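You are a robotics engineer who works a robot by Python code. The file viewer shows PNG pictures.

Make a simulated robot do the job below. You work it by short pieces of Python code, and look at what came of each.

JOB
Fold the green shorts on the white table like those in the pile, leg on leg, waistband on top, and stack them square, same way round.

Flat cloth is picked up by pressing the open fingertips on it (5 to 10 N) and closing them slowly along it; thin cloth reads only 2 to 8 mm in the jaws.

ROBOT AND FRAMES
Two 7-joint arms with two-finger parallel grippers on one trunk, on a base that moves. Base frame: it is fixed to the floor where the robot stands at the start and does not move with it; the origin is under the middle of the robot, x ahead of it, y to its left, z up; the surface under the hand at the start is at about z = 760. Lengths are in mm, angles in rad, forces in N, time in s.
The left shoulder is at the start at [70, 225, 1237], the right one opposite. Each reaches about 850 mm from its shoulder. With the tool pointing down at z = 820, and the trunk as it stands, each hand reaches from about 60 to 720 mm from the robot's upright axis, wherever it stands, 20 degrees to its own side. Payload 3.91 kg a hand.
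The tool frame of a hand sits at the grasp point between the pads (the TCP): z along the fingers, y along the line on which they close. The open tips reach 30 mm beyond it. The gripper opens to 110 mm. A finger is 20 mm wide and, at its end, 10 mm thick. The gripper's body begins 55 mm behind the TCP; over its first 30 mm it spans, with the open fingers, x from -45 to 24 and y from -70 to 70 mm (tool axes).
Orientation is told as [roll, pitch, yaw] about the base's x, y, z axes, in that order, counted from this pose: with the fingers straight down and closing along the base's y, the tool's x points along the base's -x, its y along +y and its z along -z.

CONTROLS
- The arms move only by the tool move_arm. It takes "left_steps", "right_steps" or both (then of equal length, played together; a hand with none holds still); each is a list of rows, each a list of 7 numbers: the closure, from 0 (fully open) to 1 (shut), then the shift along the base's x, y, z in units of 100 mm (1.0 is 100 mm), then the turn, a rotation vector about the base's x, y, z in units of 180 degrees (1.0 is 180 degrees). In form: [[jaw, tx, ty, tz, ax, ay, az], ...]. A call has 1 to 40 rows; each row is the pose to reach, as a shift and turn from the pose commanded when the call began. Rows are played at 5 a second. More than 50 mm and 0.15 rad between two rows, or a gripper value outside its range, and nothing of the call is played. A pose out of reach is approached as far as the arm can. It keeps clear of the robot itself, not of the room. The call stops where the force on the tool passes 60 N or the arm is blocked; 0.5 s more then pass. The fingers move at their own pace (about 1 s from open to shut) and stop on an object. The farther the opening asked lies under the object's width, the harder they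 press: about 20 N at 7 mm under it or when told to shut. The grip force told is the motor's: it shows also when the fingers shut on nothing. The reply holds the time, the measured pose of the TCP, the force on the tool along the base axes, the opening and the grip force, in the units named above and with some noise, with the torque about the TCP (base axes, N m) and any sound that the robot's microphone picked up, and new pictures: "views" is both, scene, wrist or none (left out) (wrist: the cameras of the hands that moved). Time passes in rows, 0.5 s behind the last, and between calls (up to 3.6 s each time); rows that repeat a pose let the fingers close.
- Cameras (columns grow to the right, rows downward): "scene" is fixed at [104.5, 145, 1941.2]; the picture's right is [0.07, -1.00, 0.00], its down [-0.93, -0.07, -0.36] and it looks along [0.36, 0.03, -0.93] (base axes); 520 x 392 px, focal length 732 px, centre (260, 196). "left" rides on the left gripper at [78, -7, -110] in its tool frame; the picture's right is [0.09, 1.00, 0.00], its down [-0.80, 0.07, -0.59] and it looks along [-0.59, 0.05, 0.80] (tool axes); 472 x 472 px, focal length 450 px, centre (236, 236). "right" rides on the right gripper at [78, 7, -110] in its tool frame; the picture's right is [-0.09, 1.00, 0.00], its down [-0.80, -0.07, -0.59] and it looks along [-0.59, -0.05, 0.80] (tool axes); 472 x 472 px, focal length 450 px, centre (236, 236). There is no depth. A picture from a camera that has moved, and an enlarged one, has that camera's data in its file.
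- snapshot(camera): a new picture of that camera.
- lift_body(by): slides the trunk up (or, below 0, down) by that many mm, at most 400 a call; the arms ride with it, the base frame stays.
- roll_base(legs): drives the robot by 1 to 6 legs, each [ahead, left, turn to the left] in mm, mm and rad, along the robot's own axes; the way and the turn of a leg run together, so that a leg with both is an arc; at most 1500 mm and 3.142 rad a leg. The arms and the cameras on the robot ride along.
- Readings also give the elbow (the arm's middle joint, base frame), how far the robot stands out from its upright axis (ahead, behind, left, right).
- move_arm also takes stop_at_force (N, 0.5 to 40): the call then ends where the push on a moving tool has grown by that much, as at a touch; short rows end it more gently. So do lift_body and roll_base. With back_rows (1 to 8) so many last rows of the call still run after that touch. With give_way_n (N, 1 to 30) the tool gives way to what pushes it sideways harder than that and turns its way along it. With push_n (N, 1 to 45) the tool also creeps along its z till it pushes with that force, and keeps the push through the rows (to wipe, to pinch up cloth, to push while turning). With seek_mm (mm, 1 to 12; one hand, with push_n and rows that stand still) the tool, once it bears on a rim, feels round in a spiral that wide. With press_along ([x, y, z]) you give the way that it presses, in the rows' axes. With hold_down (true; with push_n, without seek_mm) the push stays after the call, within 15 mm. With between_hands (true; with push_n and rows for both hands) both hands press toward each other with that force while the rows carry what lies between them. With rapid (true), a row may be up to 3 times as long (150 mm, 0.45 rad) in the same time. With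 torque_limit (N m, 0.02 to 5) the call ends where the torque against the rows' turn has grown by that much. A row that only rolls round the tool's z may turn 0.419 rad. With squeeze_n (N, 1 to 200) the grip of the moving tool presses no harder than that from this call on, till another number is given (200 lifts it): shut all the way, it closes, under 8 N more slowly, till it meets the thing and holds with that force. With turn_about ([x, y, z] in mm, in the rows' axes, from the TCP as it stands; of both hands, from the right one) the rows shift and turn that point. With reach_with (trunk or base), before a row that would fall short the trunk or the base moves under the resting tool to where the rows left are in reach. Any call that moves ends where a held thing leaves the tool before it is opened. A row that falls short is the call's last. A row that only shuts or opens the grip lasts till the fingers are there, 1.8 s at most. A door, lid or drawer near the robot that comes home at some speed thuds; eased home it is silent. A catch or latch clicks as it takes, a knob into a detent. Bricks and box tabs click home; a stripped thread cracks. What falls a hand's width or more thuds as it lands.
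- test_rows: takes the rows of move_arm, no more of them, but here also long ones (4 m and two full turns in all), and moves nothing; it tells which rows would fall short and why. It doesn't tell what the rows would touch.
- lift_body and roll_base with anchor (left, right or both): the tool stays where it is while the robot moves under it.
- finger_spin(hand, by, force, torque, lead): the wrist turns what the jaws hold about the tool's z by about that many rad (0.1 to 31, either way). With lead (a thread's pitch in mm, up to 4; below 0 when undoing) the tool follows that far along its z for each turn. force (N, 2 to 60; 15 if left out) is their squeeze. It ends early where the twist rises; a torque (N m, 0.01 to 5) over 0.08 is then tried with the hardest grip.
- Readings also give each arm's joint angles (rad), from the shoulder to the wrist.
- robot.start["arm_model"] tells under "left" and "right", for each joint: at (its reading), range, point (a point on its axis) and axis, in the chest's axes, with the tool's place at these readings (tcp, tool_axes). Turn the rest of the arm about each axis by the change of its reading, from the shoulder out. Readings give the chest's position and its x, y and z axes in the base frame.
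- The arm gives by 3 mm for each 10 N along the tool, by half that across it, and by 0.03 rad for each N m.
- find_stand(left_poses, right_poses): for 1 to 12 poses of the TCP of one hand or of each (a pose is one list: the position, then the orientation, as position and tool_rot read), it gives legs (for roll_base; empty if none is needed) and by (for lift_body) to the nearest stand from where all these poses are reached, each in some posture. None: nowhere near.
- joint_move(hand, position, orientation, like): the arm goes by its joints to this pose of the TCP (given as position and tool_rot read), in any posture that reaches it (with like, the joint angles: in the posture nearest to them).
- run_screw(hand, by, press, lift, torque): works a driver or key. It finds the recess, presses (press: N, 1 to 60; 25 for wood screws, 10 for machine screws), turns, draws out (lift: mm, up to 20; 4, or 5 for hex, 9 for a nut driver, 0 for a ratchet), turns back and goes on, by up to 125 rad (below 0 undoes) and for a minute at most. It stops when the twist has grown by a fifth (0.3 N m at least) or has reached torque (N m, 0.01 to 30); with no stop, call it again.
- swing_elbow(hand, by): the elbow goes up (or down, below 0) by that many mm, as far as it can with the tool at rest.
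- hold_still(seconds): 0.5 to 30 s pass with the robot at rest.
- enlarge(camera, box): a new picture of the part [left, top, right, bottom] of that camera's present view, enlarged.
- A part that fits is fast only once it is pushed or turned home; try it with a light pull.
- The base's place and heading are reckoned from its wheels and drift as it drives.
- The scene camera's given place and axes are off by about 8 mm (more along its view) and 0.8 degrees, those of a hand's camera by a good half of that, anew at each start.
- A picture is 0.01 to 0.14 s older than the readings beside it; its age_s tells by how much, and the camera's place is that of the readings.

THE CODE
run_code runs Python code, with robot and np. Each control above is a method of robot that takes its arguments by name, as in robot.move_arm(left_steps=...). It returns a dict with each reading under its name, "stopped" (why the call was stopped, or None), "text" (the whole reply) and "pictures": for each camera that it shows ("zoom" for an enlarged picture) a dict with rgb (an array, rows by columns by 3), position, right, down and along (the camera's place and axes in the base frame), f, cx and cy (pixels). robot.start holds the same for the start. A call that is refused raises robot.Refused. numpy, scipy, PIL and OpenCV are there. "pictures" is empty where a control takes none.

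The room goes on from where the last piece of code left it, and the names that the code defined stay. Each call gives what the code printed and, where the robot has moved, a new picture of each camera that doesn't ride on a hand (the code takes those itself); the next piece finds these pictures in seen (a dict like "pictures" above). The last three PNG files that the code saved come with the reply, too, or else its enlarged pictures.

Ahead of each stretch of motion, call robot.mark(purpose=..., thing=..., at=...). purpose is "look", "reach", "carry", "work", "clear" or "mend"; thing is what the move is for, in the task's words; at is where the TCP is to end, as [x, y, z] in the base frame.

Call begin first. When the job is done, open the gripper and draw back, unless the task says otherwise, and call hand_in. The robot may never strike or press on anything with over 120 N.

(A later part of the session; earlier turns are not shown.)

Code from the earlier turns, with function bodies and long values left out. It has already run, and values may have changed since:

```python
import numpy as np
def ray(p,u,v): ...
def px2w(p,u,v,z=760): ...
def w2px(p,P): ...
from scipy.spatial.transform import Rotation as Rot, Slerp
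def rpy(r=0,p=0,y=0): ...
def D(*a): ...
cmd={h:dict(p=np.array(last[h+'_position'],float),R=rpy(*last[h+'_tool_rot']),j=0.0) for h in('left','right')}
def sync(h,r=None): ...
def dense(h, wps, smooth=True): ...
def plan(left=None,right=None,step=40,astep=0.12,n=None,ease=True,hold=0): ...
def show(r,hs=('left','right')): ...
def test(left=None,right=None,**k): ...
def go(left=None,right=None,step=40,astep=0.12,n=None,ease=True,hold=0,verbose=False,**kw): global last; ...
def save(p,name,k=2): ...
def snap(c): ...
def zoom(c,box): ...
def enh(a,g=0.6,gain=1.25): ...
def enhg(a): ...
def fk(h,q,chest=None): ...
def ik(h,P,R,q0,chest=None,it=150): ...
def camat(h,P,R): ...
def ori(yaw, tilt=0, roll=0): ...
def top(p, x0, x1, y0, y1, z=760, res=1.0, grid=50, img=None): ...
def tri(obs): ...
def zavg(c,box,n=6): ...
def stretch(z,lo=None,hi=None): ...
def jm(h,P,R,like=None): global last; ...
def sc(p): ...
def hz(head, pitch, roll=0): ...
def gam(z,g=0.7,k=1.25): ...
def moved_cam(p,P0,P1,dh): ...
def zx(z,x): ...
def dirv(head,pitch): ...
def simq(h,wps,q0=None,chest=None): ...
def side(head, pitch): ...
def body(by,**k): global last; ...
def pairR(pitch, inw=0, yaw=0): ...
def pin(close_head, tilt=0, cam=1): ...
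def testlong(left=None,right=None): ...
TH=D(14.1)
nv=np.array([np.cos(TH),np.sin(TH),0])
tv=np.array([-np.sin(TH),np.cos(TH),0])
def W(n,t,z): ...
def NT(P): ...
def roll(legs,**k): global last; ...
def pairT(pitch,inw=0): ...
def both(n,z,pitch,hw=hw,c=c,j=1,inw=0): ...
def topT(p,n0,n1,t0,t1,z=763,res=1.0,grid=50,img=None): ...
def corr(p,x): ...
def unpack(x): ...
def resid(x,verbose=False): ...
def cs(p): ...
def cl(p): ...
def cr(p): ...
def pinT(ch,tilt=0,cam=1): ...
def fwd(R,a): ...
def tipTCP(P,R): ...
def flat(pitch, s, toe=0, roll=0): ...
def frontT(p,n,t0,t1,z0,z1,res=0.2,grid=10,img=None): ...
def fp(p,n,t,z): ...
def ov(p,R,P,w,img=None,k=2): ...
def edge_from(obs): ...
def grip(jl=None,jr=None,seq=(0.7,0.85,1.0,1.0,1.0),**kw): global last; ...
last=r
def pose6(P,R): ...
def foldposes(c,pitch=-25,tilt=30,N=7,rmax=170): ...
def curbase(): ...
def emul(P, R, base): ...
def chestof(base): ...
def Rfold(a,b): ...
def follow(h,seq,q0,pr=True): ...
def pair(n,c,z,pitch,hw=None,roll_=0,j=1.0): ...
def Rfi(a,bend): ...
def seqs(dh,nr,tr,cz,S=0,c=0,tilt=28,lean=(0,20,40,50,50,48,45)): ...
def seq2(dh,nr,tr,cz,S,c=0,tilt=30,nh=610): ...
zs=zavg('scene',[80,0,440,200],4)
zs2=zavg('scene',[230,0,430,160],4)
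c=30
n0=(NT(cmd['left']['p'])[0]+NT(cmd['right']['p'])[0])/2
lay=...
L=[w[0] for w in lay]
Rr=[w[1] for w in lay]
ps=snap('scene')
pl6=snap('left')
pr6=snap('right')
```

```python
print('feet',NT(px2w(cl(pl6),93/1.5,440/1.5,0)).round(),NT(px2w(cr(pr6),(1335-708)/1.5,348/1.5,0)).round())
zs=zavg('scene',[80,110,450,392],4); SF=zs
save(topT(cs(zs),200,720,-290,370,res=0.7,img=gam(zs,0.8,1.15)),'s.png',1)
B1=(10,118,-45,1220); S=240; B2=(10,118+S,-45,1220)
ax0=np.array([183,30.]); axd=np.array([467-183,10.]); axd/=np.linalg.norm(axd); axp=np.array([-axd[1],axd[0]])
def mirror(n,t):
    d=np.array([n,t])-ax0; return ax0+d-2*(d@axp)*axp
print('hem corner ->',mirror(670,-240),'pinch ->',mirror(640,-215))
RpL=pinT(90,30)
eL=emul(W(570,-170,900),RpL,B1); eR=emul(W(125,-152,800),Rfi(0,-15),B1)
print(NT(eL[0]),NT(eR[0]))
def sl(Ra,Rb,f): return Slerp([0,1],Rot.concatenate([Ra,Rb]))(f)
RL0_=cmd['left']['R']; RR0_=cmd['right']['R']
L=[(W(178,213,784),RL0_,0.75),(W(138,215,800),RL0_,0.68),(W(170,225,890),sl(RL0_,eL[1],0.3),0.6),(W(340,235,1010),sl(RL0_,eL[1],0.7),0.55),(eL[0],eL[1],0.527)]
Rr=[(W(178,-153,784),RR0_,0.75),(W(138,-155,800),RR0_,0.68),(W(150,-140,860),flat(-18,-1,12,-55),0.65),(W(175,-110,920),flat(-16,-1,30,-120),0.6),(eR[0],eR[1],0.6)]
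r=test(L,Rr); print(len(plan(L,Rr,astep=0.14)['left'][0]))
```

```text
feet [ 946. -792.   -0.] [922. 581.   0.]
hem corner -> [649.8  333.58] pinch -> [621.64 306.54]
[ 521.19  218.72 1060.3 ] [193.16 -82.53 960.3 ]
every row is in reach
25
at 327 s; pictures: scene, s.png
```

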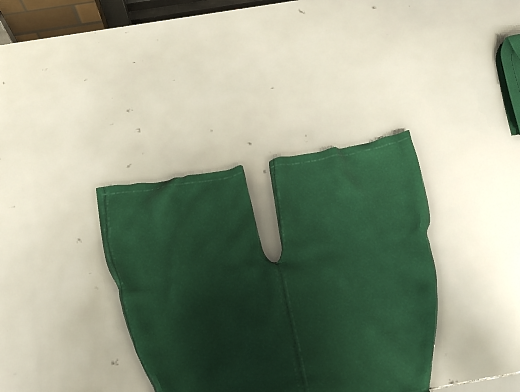

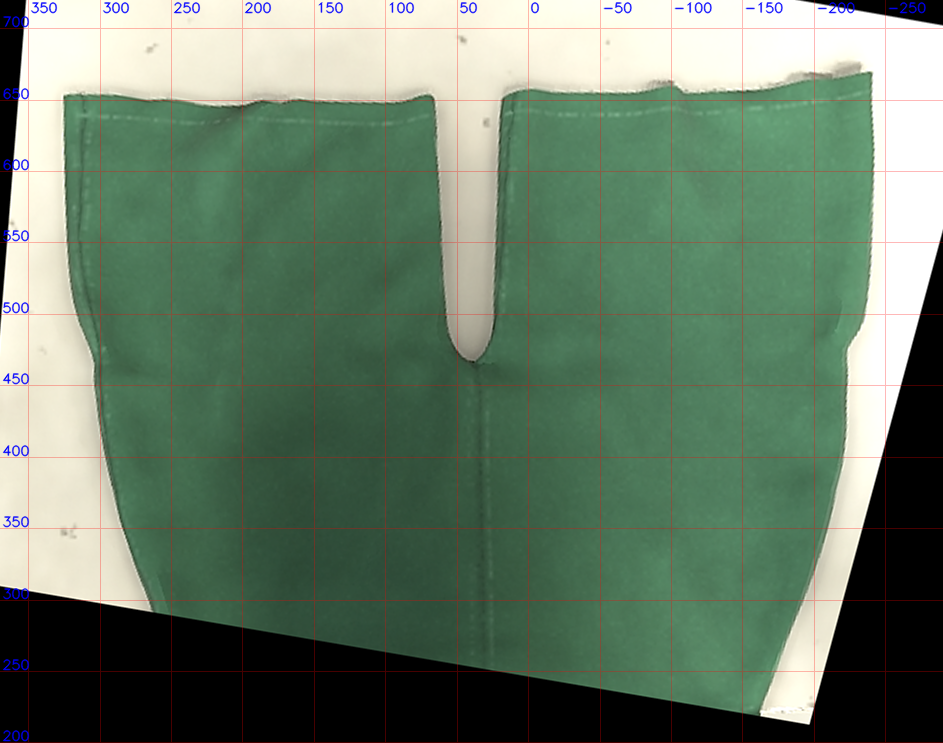

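```python
def go2(left=None,right=None,pre=None,post=None,step=40,astep=0.14,hold=0,**kw):
    # pre/post: dict hand->jaw, a grip-only row before/after the path
    global last
    j0={h:cmd[h]['j'] for h in cmd}
    if pre:
        for h,j in pre.items(): cmd[h]['j']=j
    o=plan(left,right,step,astep,None,True,hold)
    rows={h:list(v[0]) for h,v in o.items()}
    if pre:
        for h in rows: rows[h]=[[float(pre.get(h,j0[h])),0,0,0,0,0,0]]+rows[h]
    if post:
        for h in rows:
            j=post.get(h,o[h][1]['j']); rows[h]=rows[h]+[[float(j)]+rows[h][-1][1:]]; o[h][1]['j']=j
    try: r=robot.move_arm(**{h+'_steps':v for h,v in rows.items()},**kw)
    except Exception:
        for h in cmd: cmd[h]['j']=j0[h]
        raise
    last=r
    for h,v in o.items():
        cmd[h]=v[1]
        err=np.linalg.norm(np.array(r[h+'_position'])-cmd[h]['p'])
        if r['stopped'] or 'push_n' in kw or err>6: print('resync',h,'err',round(err,1)); sync(h,r)
    show(r,list(o.keys()))
    if r['stopped']: print(r['text'])
    return r
def drive(base,**k):
    b0,h0,_=curbase(); d=Rot.from_euler('z',-h0).apply(W(base[0],base[1],0)-b0); dh=TH+D(base[2])-h0
    if abs(dh)>1e-3:   # way and turn run together: compensate for the arc
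        d=Rot.from_euler('z',-dh/2).apply(d)*(dh/2)/np.sin(dh/2)
    print('leg',d[:2].round(1),round(dh,3))
    return roll([[float(d[0]),float(d[1]),float(dh)]],**k)
robot.mark(purpose="clear",thing="green shorts: let go of the waistband",at=eL[0].tolist())
r=go2(L[1:],Rr[1:],pre={'left':0.75,'right':0.75})
pl7=snap('left'); pr7=snap('right')
save(np.hstack([gam(pl7),gam(pr7)]),'l.png',1.5)
```

```text
t 332.7 stopped None
  left [451.3, 338.9, 1061.3] [   0.    29.7 -121. ] F [2.0, -2.5, 0.9] w 51.4 g 0.0 q [0.606, 0.319, -0.775, 1.518, 0.728, -1.74, -2.454] elb [80.0, 364.0, 1152.0]
  right [206.2, -33.4, 961.7] [ 74.9   0.1 -30.9] F [-0.2, 1.1, -1.2] w 42.5 g 0.0 q [-0.752, 0.902, -0.531, 2.063, 0.171, 0.305, 1.824] elb [-25.0, -445.0, 1228.0]
at 333 s; pictures: scene, l.png
```

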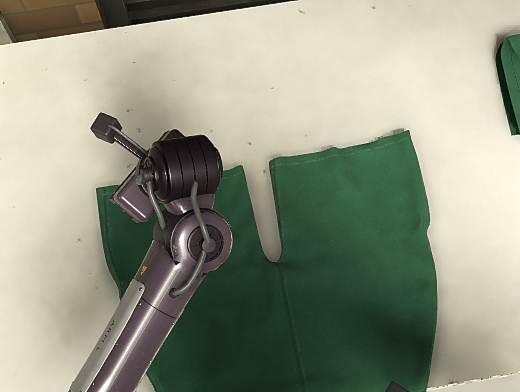

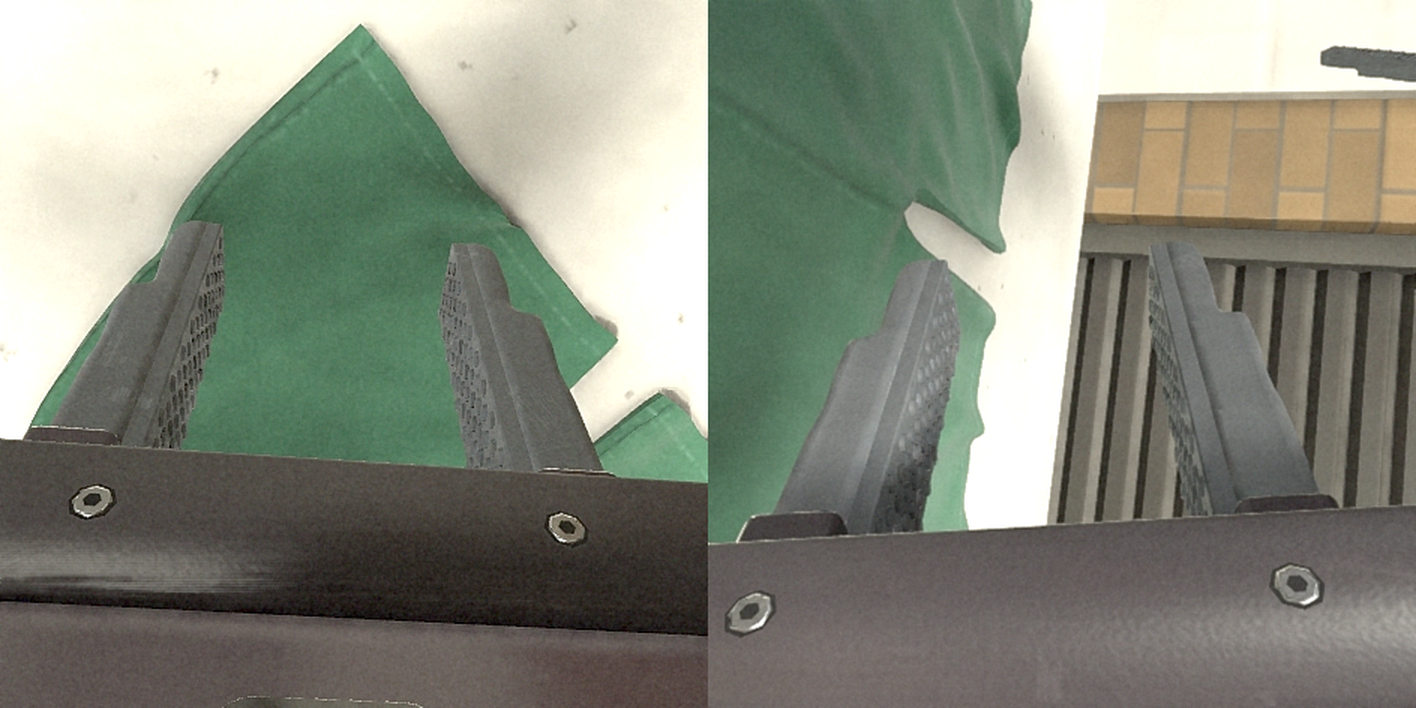

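```python
print('left hem corner (wrist)',NT(px2w(cl(pl7),360/1.5,25/1.5,763)).round(1))
robot.mark(purpose="reach",thing="right leg of the green shorts: hem corner and waist corner",at=W(570,-170,900).tolist())
r=drive(B1)
r=body(1220-r['chest position'][2])
print(NT(cmd['left']['p']),NT(cmd['right']['p']))
pl8=snap('left'); pr8=snap('right')
save(gam(pl8),'l.png',2); save(gam(pr8),'r.png',2)
```

```text
left hem corner (wrist) [647.3 330.9 763. ]
leg [ 48.6 120.6] -0.783
t 334.9 stopped None
  left [591.9, -26.1, 1060.6] [   0.2   29.8 -166.1] F [0.1, -3.1, 0.0] w 51.4 g 0.0 q [0.604, 0.323, -0.778, 1.522, 0.73, -1.738, -2.45] elb [347.0, 256.0, 1152.0]
  right [155.6, -115.4, 961.4] [ 74.8   0.  -76. ] F [1.1, -0.1, -1.4] w 42.5 g 0.0 q [-0.752, 0.902, -0.531, 2.061, 0.171, 0.305, 1.822] elb [-300.0, -242.0, 1228.0]
robot [-23.5, 123.8, -0.545] [  7.37 125.8    0.  ] chest [-18.0, 118.0, 1381.2] [640.0, 260.0, 380.0, 540.0]
t 337.5 stopped None
  left [590.4, -25.4, 900.6] [   0.2   29.9 -166. ] F [0.2, -0.8, -0.3] w 51.4 g 0.1 q [0.606, 0.325, -0.778, 1.524, 0.731, -1.738, -2.452] elb [347.0, 256.0, 990.0]
  right [154.1, -114.8, 801.2] [ 74.9   0.  -76. ] F [0.6, 1.7, 0.2] w 42.5 g 0.0 q [-0.756, 0.904, -0.527, 2.066, 0.169, 0.304, 1.822] elb [-300.0, -242.0, 1067.0]
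chest [-20.1, 118.4, 1219.7] [-715.0, 225.0]
[ 566.42 -168.47  900.6 ] [ 121.49 -148.88  801.2 ]
at 337 s; pictures: scene, l.png, r.png
```

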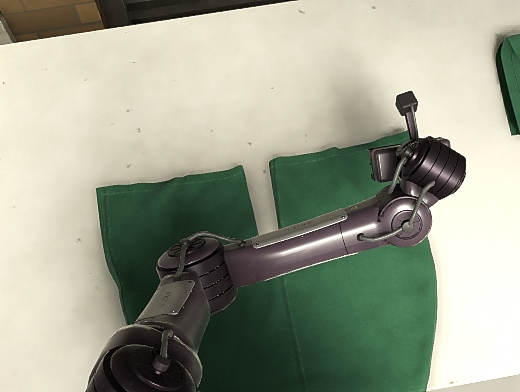

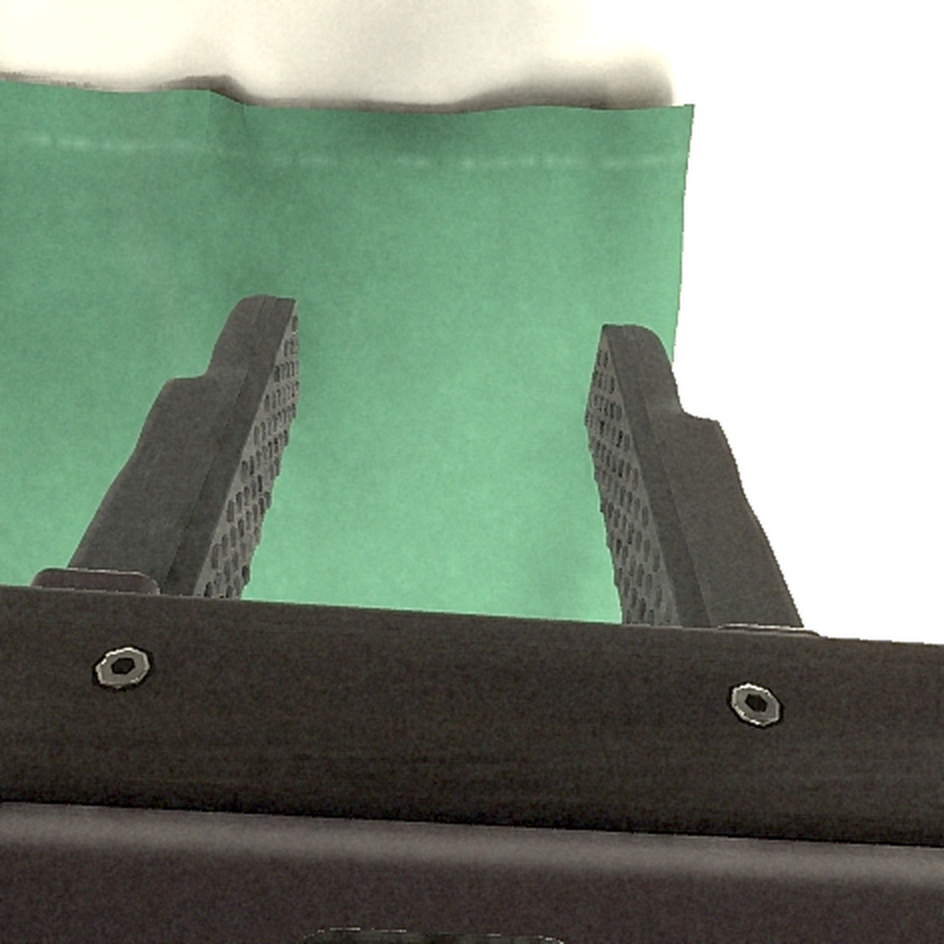

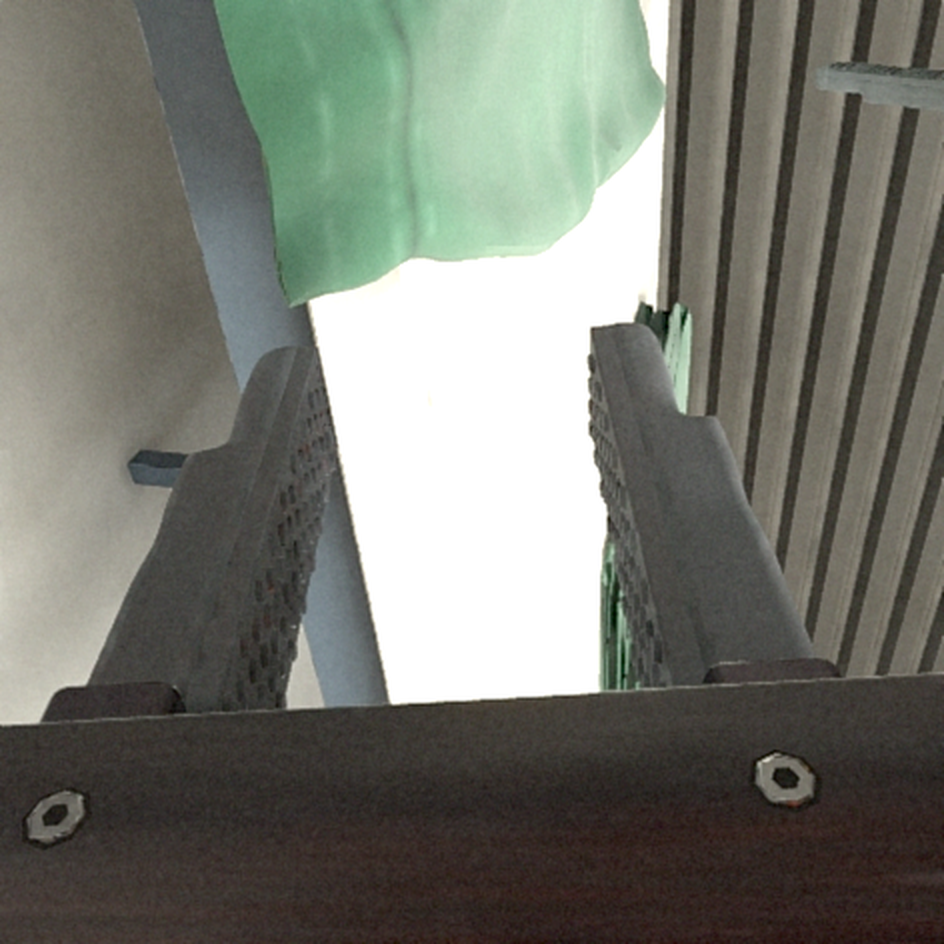

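```python
def onn(p,u,v,n):
    o,d=ray(p,u,v); o=NT(o); d=NT(d); return (o+d*(n-o[0])/d[0]).round(1)
for n in (183,188,193): print('waist corner',onn(cr(pr8),290/2,303/2,n),'rim 60 in',onn(cr(pr8),262/2,150/2,n))
print('table edge low',onn(cr(pr8),310/2,310/2,221),onn(cr(pr8),388/2,700/2,221))
for z in (763,775,785): print(z,'hem corner',NT(px2w(cl(pl8),694/2,105/2,z)).round(1),'side',NT(px2w(cl(pl8),683/2,215/2,z)).round(1),NT(px2w(cl(pl8),675/2,350/2,z)).round(1),'bump',NT(px2w(cl(pl8),210/2,90/2,z)).round(1))
u,v=w2px(cs(SF),W(669.5,-240,763))
for z in (763,775,785): print(z,'scene',NT(px2w(cs(SF),u,v,z)).round(1))
save(topT(cl(pl8),520,720,-290,-40,res=0.3,grid=20),'a.png',1)
```

```text
waist corner [ 183.  -151.2  745.7] rim 60 in [ 183.  -119.5  746.8]
waist corner [ 188.  -153.8  742.9] rim 60 in [ 188.  -121.   744.1]
waist corner [ 193.  -156.3  740.1] rim 60 in [ 193.  -122.5  741.4]
table edge low [ 221.  -172.3  729.9] [ 221.  -328.1  728.9]
763 hem corner [ 664.7 -238.1  763. ] side [ 632.8 -238.   763. ] [ 592.6 -239.5  763. ] bump [656.5 -96.9 763. ]
775 hem corner [ 661.1 -234.8  775. ] side [ 630.6 -234.6  775. ] [ 592.1 -236.1  775. ] bump [653.2 -99.8 775. ]
785 hem corner [ 658. -232.  785.] side [ 628.7 -231.9  785. ] [ 591.7 -233.3  785. ] bump [ 650.5 -102.2  785. ]
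763 scene [ 669.4 -239.9  763. ]
775 scene [ 664.  -236.3  775. ]
785 scene [ 659.5 -233.4  785. ]
at 337 s; pictures: a.png
```

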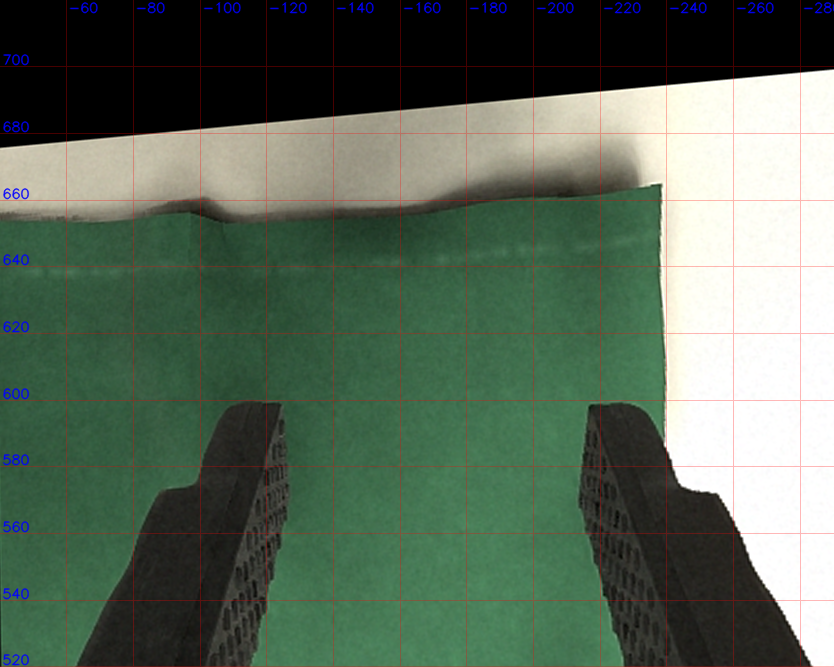

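```python
X,res=tri([(cl(pl8),694/2,105/2),(cr(pr8),665/2,97/2)]); print('hem corner',NT(X).round(1),res)
RRg=Rfi(0,-3)
L=[(W(620,-232,822),RpL,0.527)]; Rr=[(W(146,-147,757),RRg,0.54)]
r=test(L,Rr)
def foldpath(S=240):
    Bc=(7.4,125.8,-45.3,1220); Bd=(7.4,125.8+S,-45.3,1220)
    near1=[(W(181,-147,790),Rfi(12,-5)),(W(181,-128,850),Rfi(40,0)),(W(181,30-S/2,900),Rfi(78,5))]
    far1=[(W(620,-203,850),pinT(90,30)),(W(617,-165,935),Rot.from_rotvec(-nv*D(10))*pinT(90,30)),(W(610,45-S/2,1000),Rot.from_rotvec(-nv*D(24))*pinT(90,30))]
    near2=[(W(181,30+S/2,900),Rfi(78,5)),(W(181,192,850),Rfi(135,10)),(W(181,212,780),Rfi(176,8))]
    far2=[(W(610,45+S/2,1000),Rot.from_rotvec(-nv*D(24))*pinT(90,30)),(W(608,265,915),Rot.from_rotvec(-nv*D(38))*pinT(90,22)),(W(608,325,800),Rot.from_rotvec(-nv*D(50))*pinT(90,14))]
    return near1,far1,near2,far2,Bd
n1,f1,n2,f2,Bd=foldpath()
testlong([(L[0][0],RpL),(W(620,-232,792),RpL),(W(620,-208,792),RpL)]+f1+[emul(*x,Bd) for x in f2],[(Rr[0][0],RRg),(W(181,-147,757),RRg),(W(181,-147,757),RRg)]+n1+[emul(*x,Bd) for x in n2])
```

```text
hem corner [ 657.6 -231.8  786.3] [0.2 0.2]
every row is in reach
left hand would fall short: row 8, 9 (row 8: the arm would meet the robot's body; short by 75.0 mm and 0.157 rad; another posture of the arm reaches the last pose; with reach_with the robot looks for a place from which the rows are in reach)
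at 337 s; pictures: scene
```

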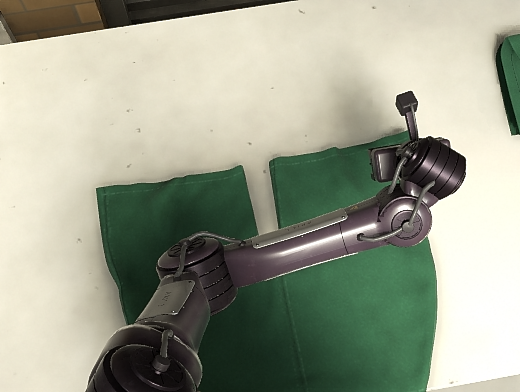

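```python
def RLf(le,ti): return Rot.from_rotvec(-nv*D(le))*pinT(90,ti)
base_pre=[(L[0][0],RpL),(W(620,-232,792),RpL)]
for nm,S,les,tis in [('a',240,(10,24,30,35),(30,30,22,14)),('b',240,(10,24,38,50),(30,20,8,0)),('c',240,(10,20,25,30),(25,15,10,5)),('d',270,(10,24,38,50),(30,30,22,14)),('e',240,(15,35,45,55),(20,10,0,-5))]:
    Bd=(7.4,125.8+S,-45.3,1220)
    f1=[(W(620,-203,850),RpL),(W(617,-170,935),RLf(les[0],tis[0])),(W(610,45-S/2,1000),RLf(les[1],tis[1]))]
    f2=[(W(608,265,915),RLf(les[2],tis[2])),(W(608,325,800),RLf(les[3],tis[3]))]
    print(nm); testlong(base_pre+f1+[emul(*x,Bd) for x in f2],None)
```

```text
a
left hand would fall short: row 6, 7 (row 6: the arm would meet the robot's body; short by 55.0 mm and 0.07 rad; another posture of the arm reaches the last pose; with reach_with the robot looks for a place from which the rows are in reach)
b
left hand would fall short: row 6, 7 (row 6: the arm would meet the robot's body; short by 86.0 mm and 0.209 rad; another posture of the arm reaches the last pose; with reach_with the robot looks for a place from which the rows are in reach)
c
left hand would fall short: row 6, 7 (row 6: the arm would meet the robot's body; short by 22.0 mm and 0.017 rad; another posture of the arm reaches the last pose; with reach_with the robot looks for a place from which the rows are in reach)
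d
left hand would fall short: row 6, 7 (row 6: the arm would meet the robot's body; short by 68.0 mm and 0.157 rad; another posture of the arm reaches the last pose; with reach_with the robot looks for a place from which the rows are in reach)
e
left hand would fall short: row 5, 6, 7 (row 5: the arm would meet the robot's body; short by 8.0 mm and 0.035 rad; another posture of the arm reaches the last pose; with reach_with the robot looks for a place from which the rows are in reach)
at 337 s; pictures: scene
```

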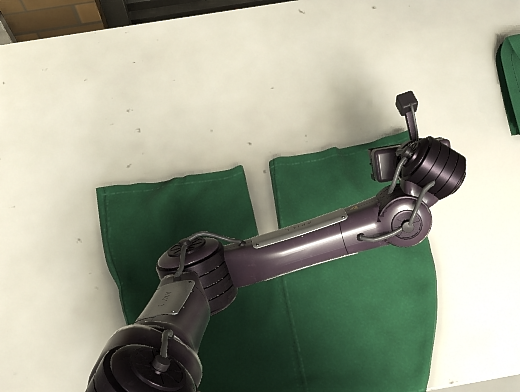

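```python
robot.mark(purpose="reach",thing="right leg of the green shorts: hem corner (left hand) and waist corner (right hand)",at=W(620,-230,792).tolist())
L=[(W(618,-230,828),RpL,0.527)]; Rr=[(W(146,-147,757),RRg,0.54)]
r=go(L,Rr,step=25)
pl9=snap('left'); pr9=snap('right')
save(gam(pl9,0.9,1.0),'l.png',2); save(ov(cr(pr9),RRg,W(181,-147,757),50,img=gam(pr9,0.9,1.0)),'r.png',1)
```

```text
t 339.3 stopped None
  left [655.6, -72.6, 827.4] [   0.2   29.8 -166.1] F [0.4, -1.7, 1.2] w 51.4 g 0.1 q [0.695, 0.044, -0.572, 0.97, 0.545, -1.36, -2.426] elb [331.0, 173.0, 1000.0]
  right [177.9, -107.1, 756.2] [ 86.9   0.  -76. ] F [1.6, 1.2, -1.6] w 50.4 g 0.1 q [-0.56, 0.688, -0.627, 1.731, 0.115, 0.623, 1.763] elb [-270.0, -204.0, 1009.0]
at 339 s; pictures: scene, l.png, r.png
```

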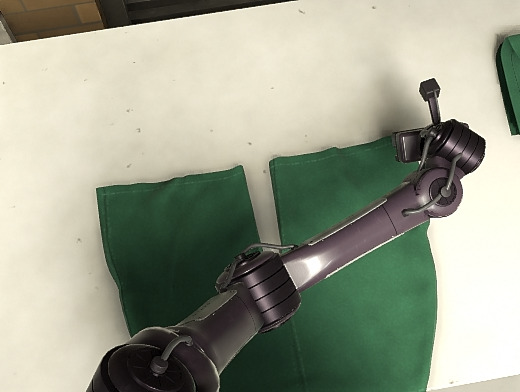

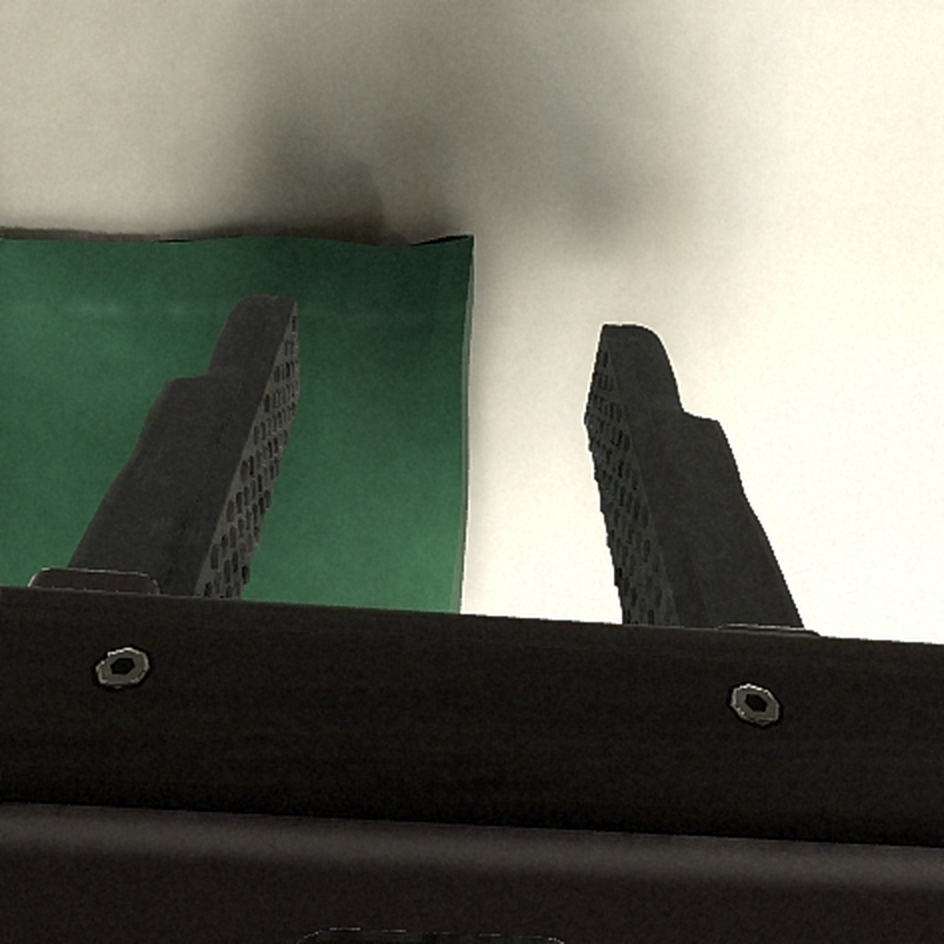

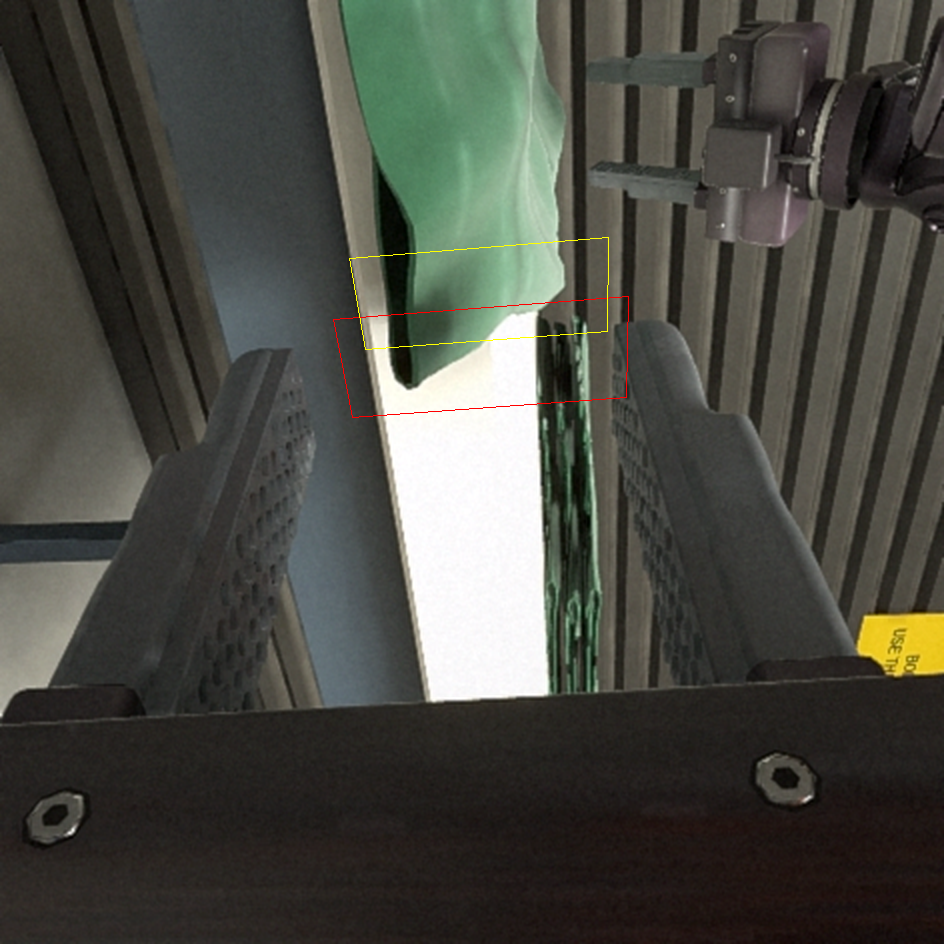

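```python
X,res=tri([(cr(pr8),290/2,303/2),(cr(pr9),412/2,388/2)]); print('waist corner',NT(X).round(1),res)
X,res=tri([(cl(pl8),694/2,105/2),(cl(pl9),473/2,236/2)]); print('hem corner',NT(X).round(1),res)
for uv in [(469,330),(467,420),(463,600)]:
    print([NT(px2w(cl(pl9),uv[0]/2,uv[1]/2,z)).round(1) for z in (765,780)])
zr=zavg('right',[160,0,320,210],3); save(gam(zr,0.8,1.1),'r.png',2)
```

```text
waist corner [ 188.2 -153.9  742.8] [0. 0.]
hem corner [ 659.6 -232.9  780.9] [0.4 0.4]
[array([ 642.3, -234. ,  765. ]), array([ 641.6, -233.2,  780. ])]
[array([ 622.7, -234.9,  765. ]), array([ 623.5, -234.1,  780. ])]
[array([ 582.1, -236.9,  765. ]), array([ 585.9, -236. ,  780. ])]
at 339 s; pictures: r.png
```

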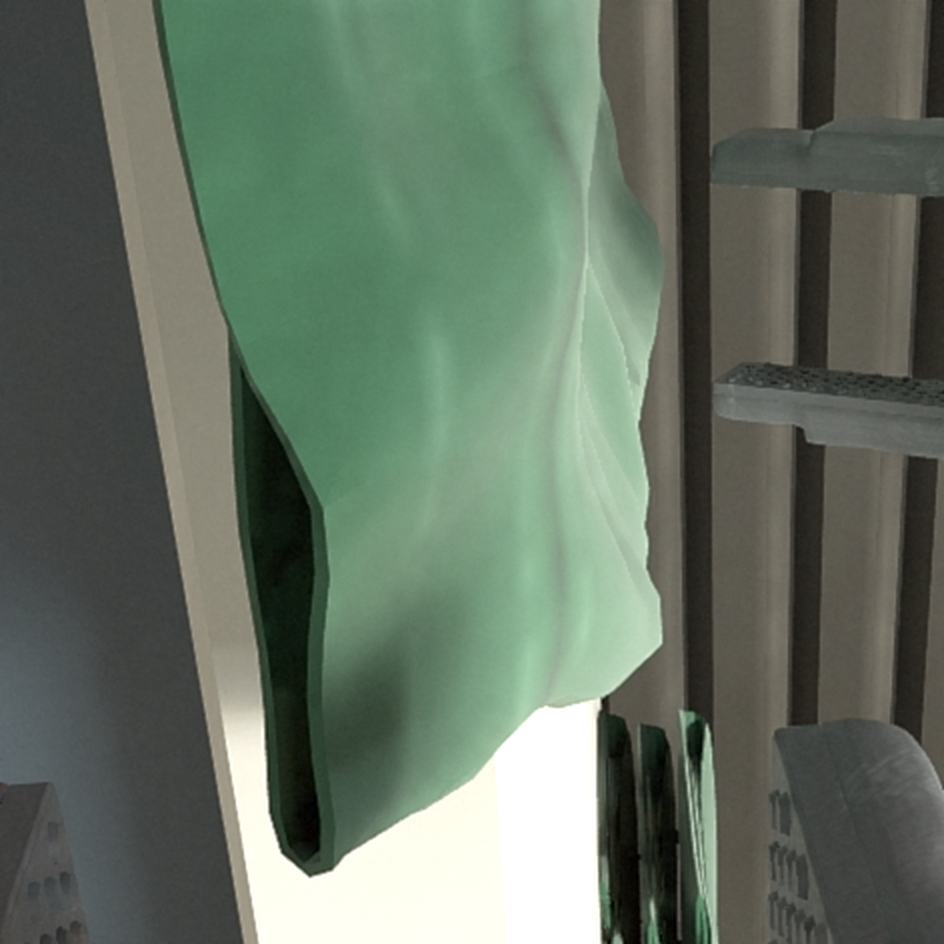

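```python
L=[(W(624,-231,798),RpL,0.527)]; Rr=[(W(182,-145,755),RRg,0.54)]
r=go2(L,Rr,step=14,post={'right':1.0})
js=[0.527,0.527,0.6,0.68,0.76,0.84,1.0,1.0,1.0]; sh=[0,0,0,4,8.5,13,17.5,22,23]
rows=[[j,*(tv*s/100).tolist(),0,0,0] for j,s in zip(js,sh)]
r=robot.move_arm(left_steps=rows,push_n=6,press_along=[0,0,-1]); last=r; sync('left',r); cmd['left']['j']=1.0; show(r); print(NT(cmd['left']['p']))
zl=zavg('left',[120,80,340,310],3); pr10=snap('right')
save(gam(zl),'l.png',2); save(gam(pr10,0.9,1.0),'r.png',2)
```

```text
t 341.7 stopped None
  left [661.7, -72.1, 797.7] [   0.2   29.9 -166. ] F [1.3, -1.4, -0.7] w 51.4 g 0.0 q [0.703, 0.01, -0.534, 0.848, 0.49, -1.255, -2.386] elb [328.0, 163.0, 1002.0]
  right [211.5, -96.7, 756.7] [ 87.3   0.1 -76. ] F [-1.0, 0.5, 6.2] w 4.4 g 20.4 q [-0.48, 0.621, -0.656, 1.703, 0.08, 0.565, 1.745] elb [-251.0, -196.0, 990.0]
t 344.4 stopped None
  left [656.5, -52.4, 790.8] [   0.4   30.1 -166.1] F [1.5, -4.9, 6.7] w 2.9 g 15.0 q [0.634, 0.058, -0.529, 0.949, 0.497, -1.265, -2.4] elb [322.0, 184.0, 988.0]
  right [211.6, -96.8, 756.6] [ 87.4   0.1 -75.9] F [-1.3, 0.6, 6.2] w 4.4 g 19.8 q [-0.476, 0.62, -0.656, 1.702, 0.079, 0.567, 1.745] elb [-250.0, -196.0, 989.0]
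[ 623.96 -210.75  790.8 ]
at 344 s; pictures: scene, l.png, r.png
```

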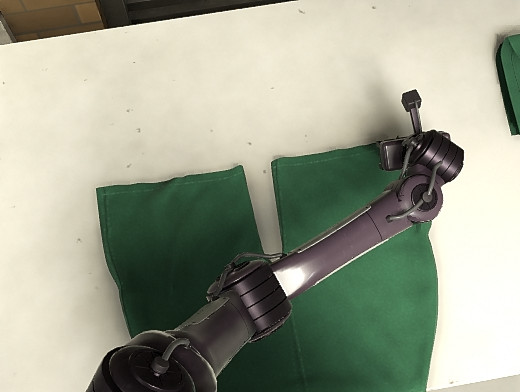

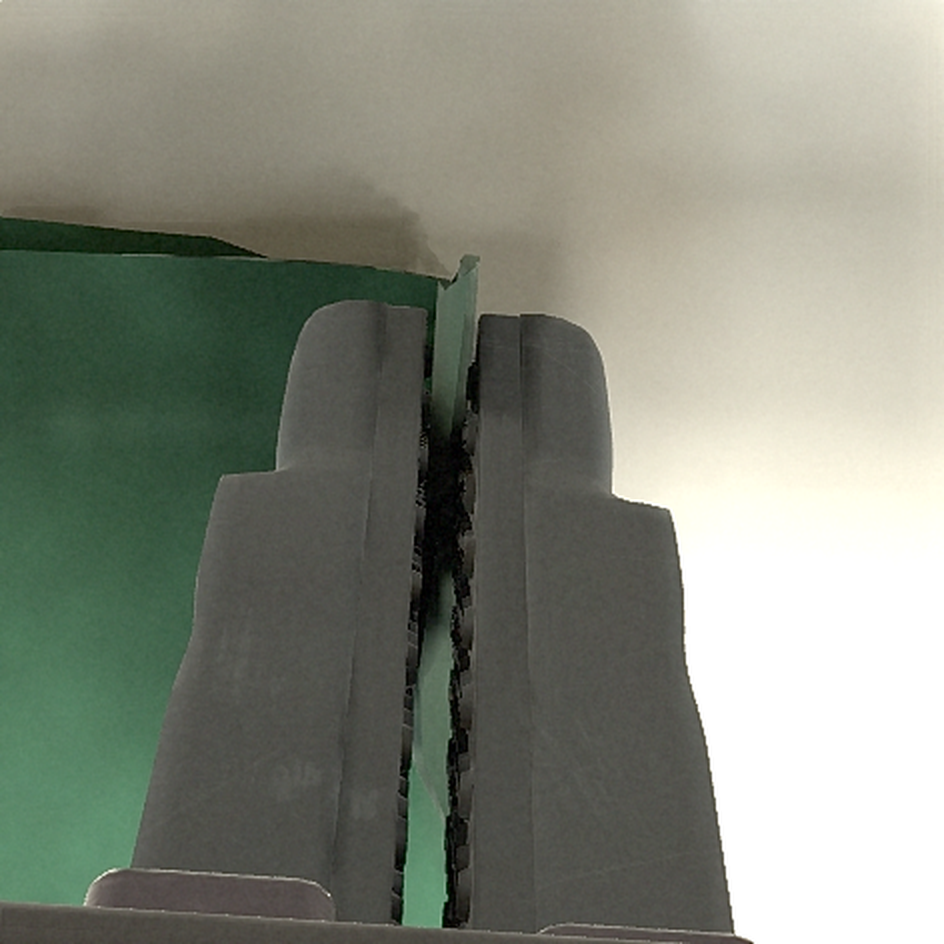

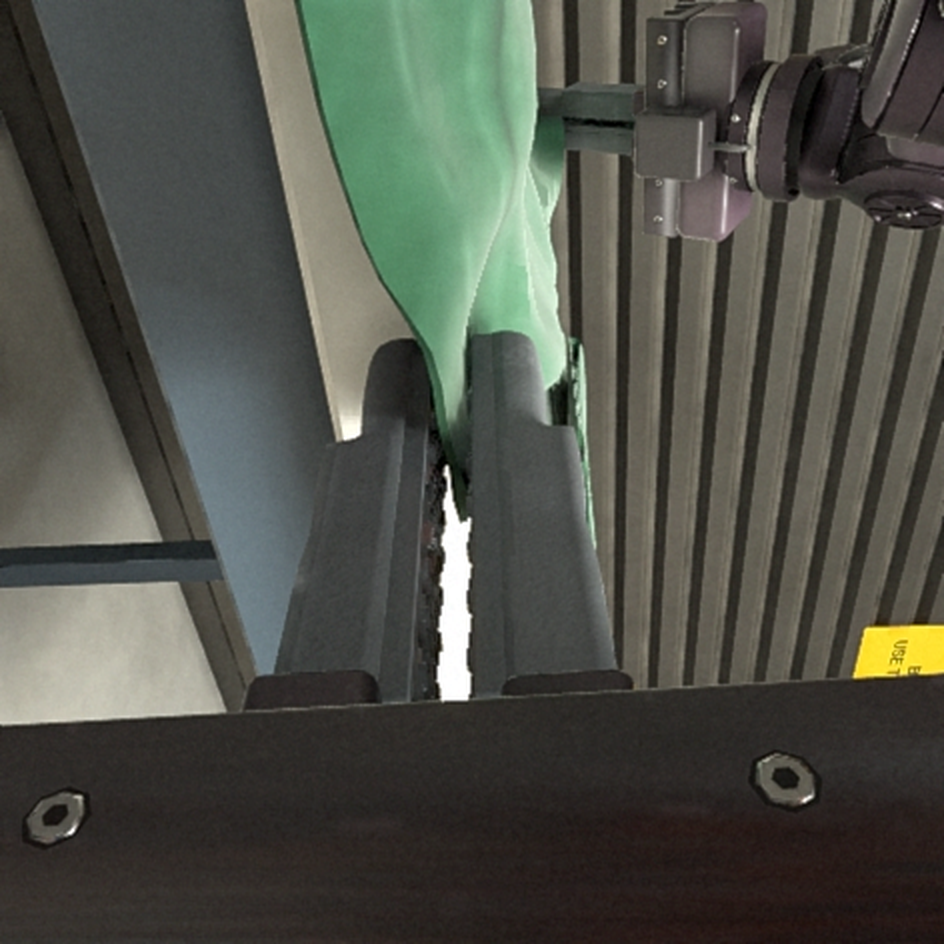

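```python
S=240; Bd=(7.4,125.8+S,-45.3,1220)
def far(n,t,z,le,ti): R=RLf(le,ti); return (tipTCP(W(n,t,z),R),R,1.0)
def near(n,t,z,a,b): return (W(n,t,z),Rfi(a,b),1.0)
f1=[far(637,-205,800,0,30),far(634,-185,850,5,30),far(630,-140,918,14,30),far(627,-77,966,25,30)]
n1=[near(182,-144,782,8,-3),near(183,-137,815,30,0),near(184,-116,853,58,3),near(185,-87,884,85,5)]
f2=[far(625,228,912,36,26),far(626,278,838,44,20),far(628,304,782,50,16)]
n2=[near(184,185,852,125,8),near(183,205,812,158,8),near(182,211,778,177,6)]
r=test(f1,n1)
testlong([x[:2] for x in f1]+[emul(*x[:2],Bd) for x in f2],[x[:2] for x in n1]+[emul(*x[:2],Bd) for x in n2])
q=simq('left',f1)
```

```text
every row is in reach
every row is in reach
    left [653. -47. 826.] [ 0.65  0.19 -0.58  1.1   0.11 -1.41 -2.02] 0.0 0.0 [340. 214. 995.]
    left [645. -26. 876.] [ 0.56  0.26 -0.44  1.37 -0.14 -1.5  -1.85] 0.0 0.0 [333. 247. 983.]
    left [629.  20. 943.] [ 0.39  0.23 -0.12  1.72 -0.37 -1.57 -1.82] 0.0 0.0 [296. 265. 957.]
    left [610.  85. 990.] [ 0.26 -0.03  0.3   2.   -0.6  -1.58 -1.96] 0.0 0.0 [231. 222. 936.]
at 344 s; pictures: scene
```

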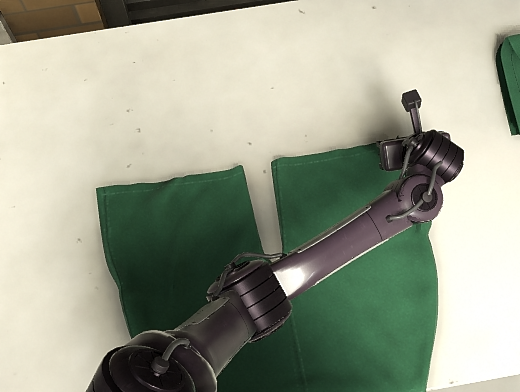

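```python
robot.mark(purpose="work",thing="green shorts: fold the right leg onto the left leg",at=f2[-1][0].tolist())
r=go2(f1,n1,step=28)
pl11=snap('left'); pr11=snap('right')
save(np.hstack([gam(pl11),gam(pr11)]),'l.png',1.5)
```

```text
t 347.5 stopped None
  left [609.1, 88.4, 985.4] [  27.8   26.7 -152.2] F [-0.5, -2.9, -1.3] w 2.9 g 14.5 q [0.209, 0.119, 0.0, 2.026, 0.506, -1.583, -2.717] elb [242.0, 265.0, 933.0]
  right [201.8, -39.0, 883.5] [ 95.5 -85.  -76.5] F [0.8, 2.5, -2.2] w 3.2 g 19.9 q [-0.445, 0.899, -0.923, 2.149, 0.328, 0.36, 0.288] elb [-259.0, -262.0, 1035.0]
at 348 s; pictures: scene, l.png
```

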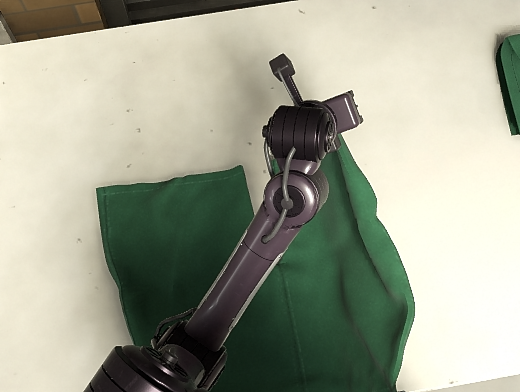

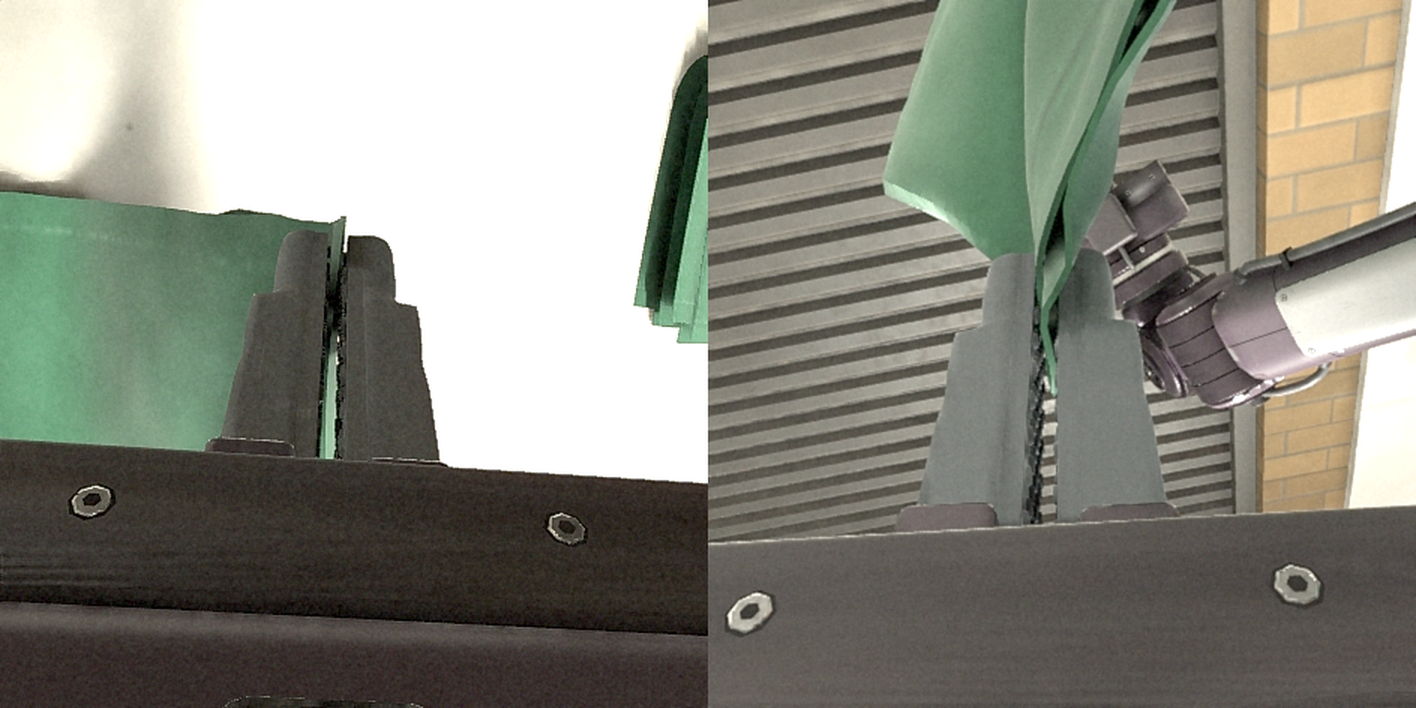

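```python
b0,h0,_=curbase(); d=Rot.from_euler('z',-h0).apply(tv*S)
r=roll([[float(d[0]),float(d[1]),0]])
print(NT(cmd['left']['p']),NT(cmd['right']['p']))
r=test(f2,n2)
pl12=snap('left'); pr12=snap('right')
save(np.hstack([gam(pl12),gam(pr12)]),'l.png',1.5)
```

```text
t 350.2 stopped None
  left [547.5, 320.8, 985.2] [  27.8   26.7 -152. ] F [0.4, -3.4, -0.8] w 2.9 g 14.8 q [0.209, 0.119, -0.002, 2.025, 0.506, -1.583, -2.716] elb [180.0, 496.0, 933.0]
  right [140.1, 191.8, 883.1] [ 95.  -84.9 -75.8] F [2.5, 1.8, -2.0] w 3.2 g 19.8 q [-0.445, 0.899, -0.922, 2.147, 0.33, 0.36, 0.29] elb [-320.0, -32.0, 1035.0]
robot [-86.1, 349.0, -0.543] [  1.52 359.46   0.  ] chest [-81.8, 349.4, 1220.0] [590.0, 260.0, 380.0, 530.0]
[609.16 177.76 985.2 ] [182.6  151.89 883.1 ]
left hand would fall short: row 4, 5, 6, 7, 8, 9, 10, 11, 12, 13, 14, 15, 16 (row 4: the arm would meet the robot's body; short by 4.0 mm and 0.017 rad; another posture of the arm reaches the last pose; with reach_with the robot looks for a place from which the rows are in reach)
at 351 s; pictures: scene, l.png
```

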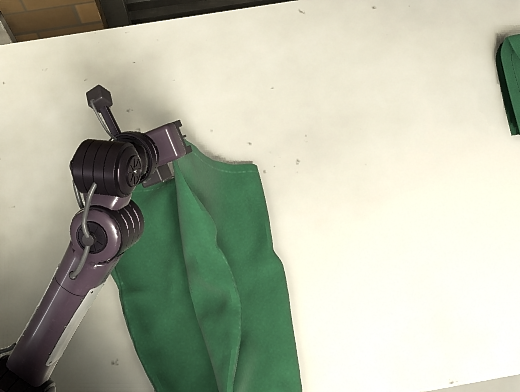

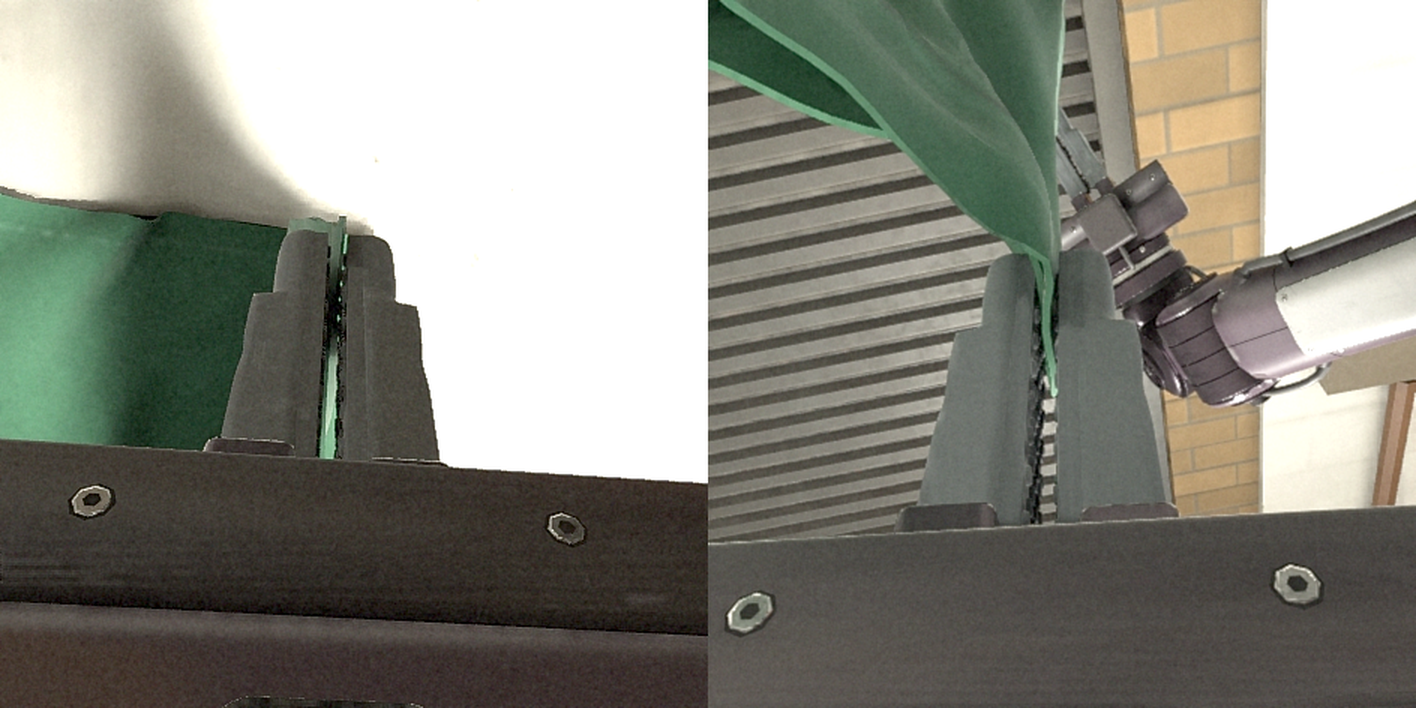

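```python
r=robot.swing_elbow(hand='left',by=140); last=r; show(r)
r=test(f2,n2)
```

```text
t 353.4 stopped None
  left [547.6, 320.4, 985.0] [  27.8   26.8 -151.8] F [0.6, -3.4, -1.7] w 2.9 g 14.3 q [0.44, -0.166, 0.541, 1.911, -1.454, -1.688, -1.374] elb [193.0, 401.0, 958.0]
  right [140.0, 191.6, 882.9] [ 95.  -84.9 -75.8] F [2.5, 1.7, -1.8] w 3.2 g 19.7 q [-0.447, 0.899, -0.922, 2.149, 0.33, 0.36, 0.29] elb [-320.0, -32.0, 1035.0]
left hand would fall short: row 4, 5, 6, 7, 8, 9, 10, 11, 12, 13, 14, 15, 16 (row 4: the arm would meet the robot's body; short by 7.0 mm and 0.017 rad; another posture of the arm reaches the last pose; with reach_with the robot looks for a place from which the rows are in reach)
at 354 s; pictures: scene
```

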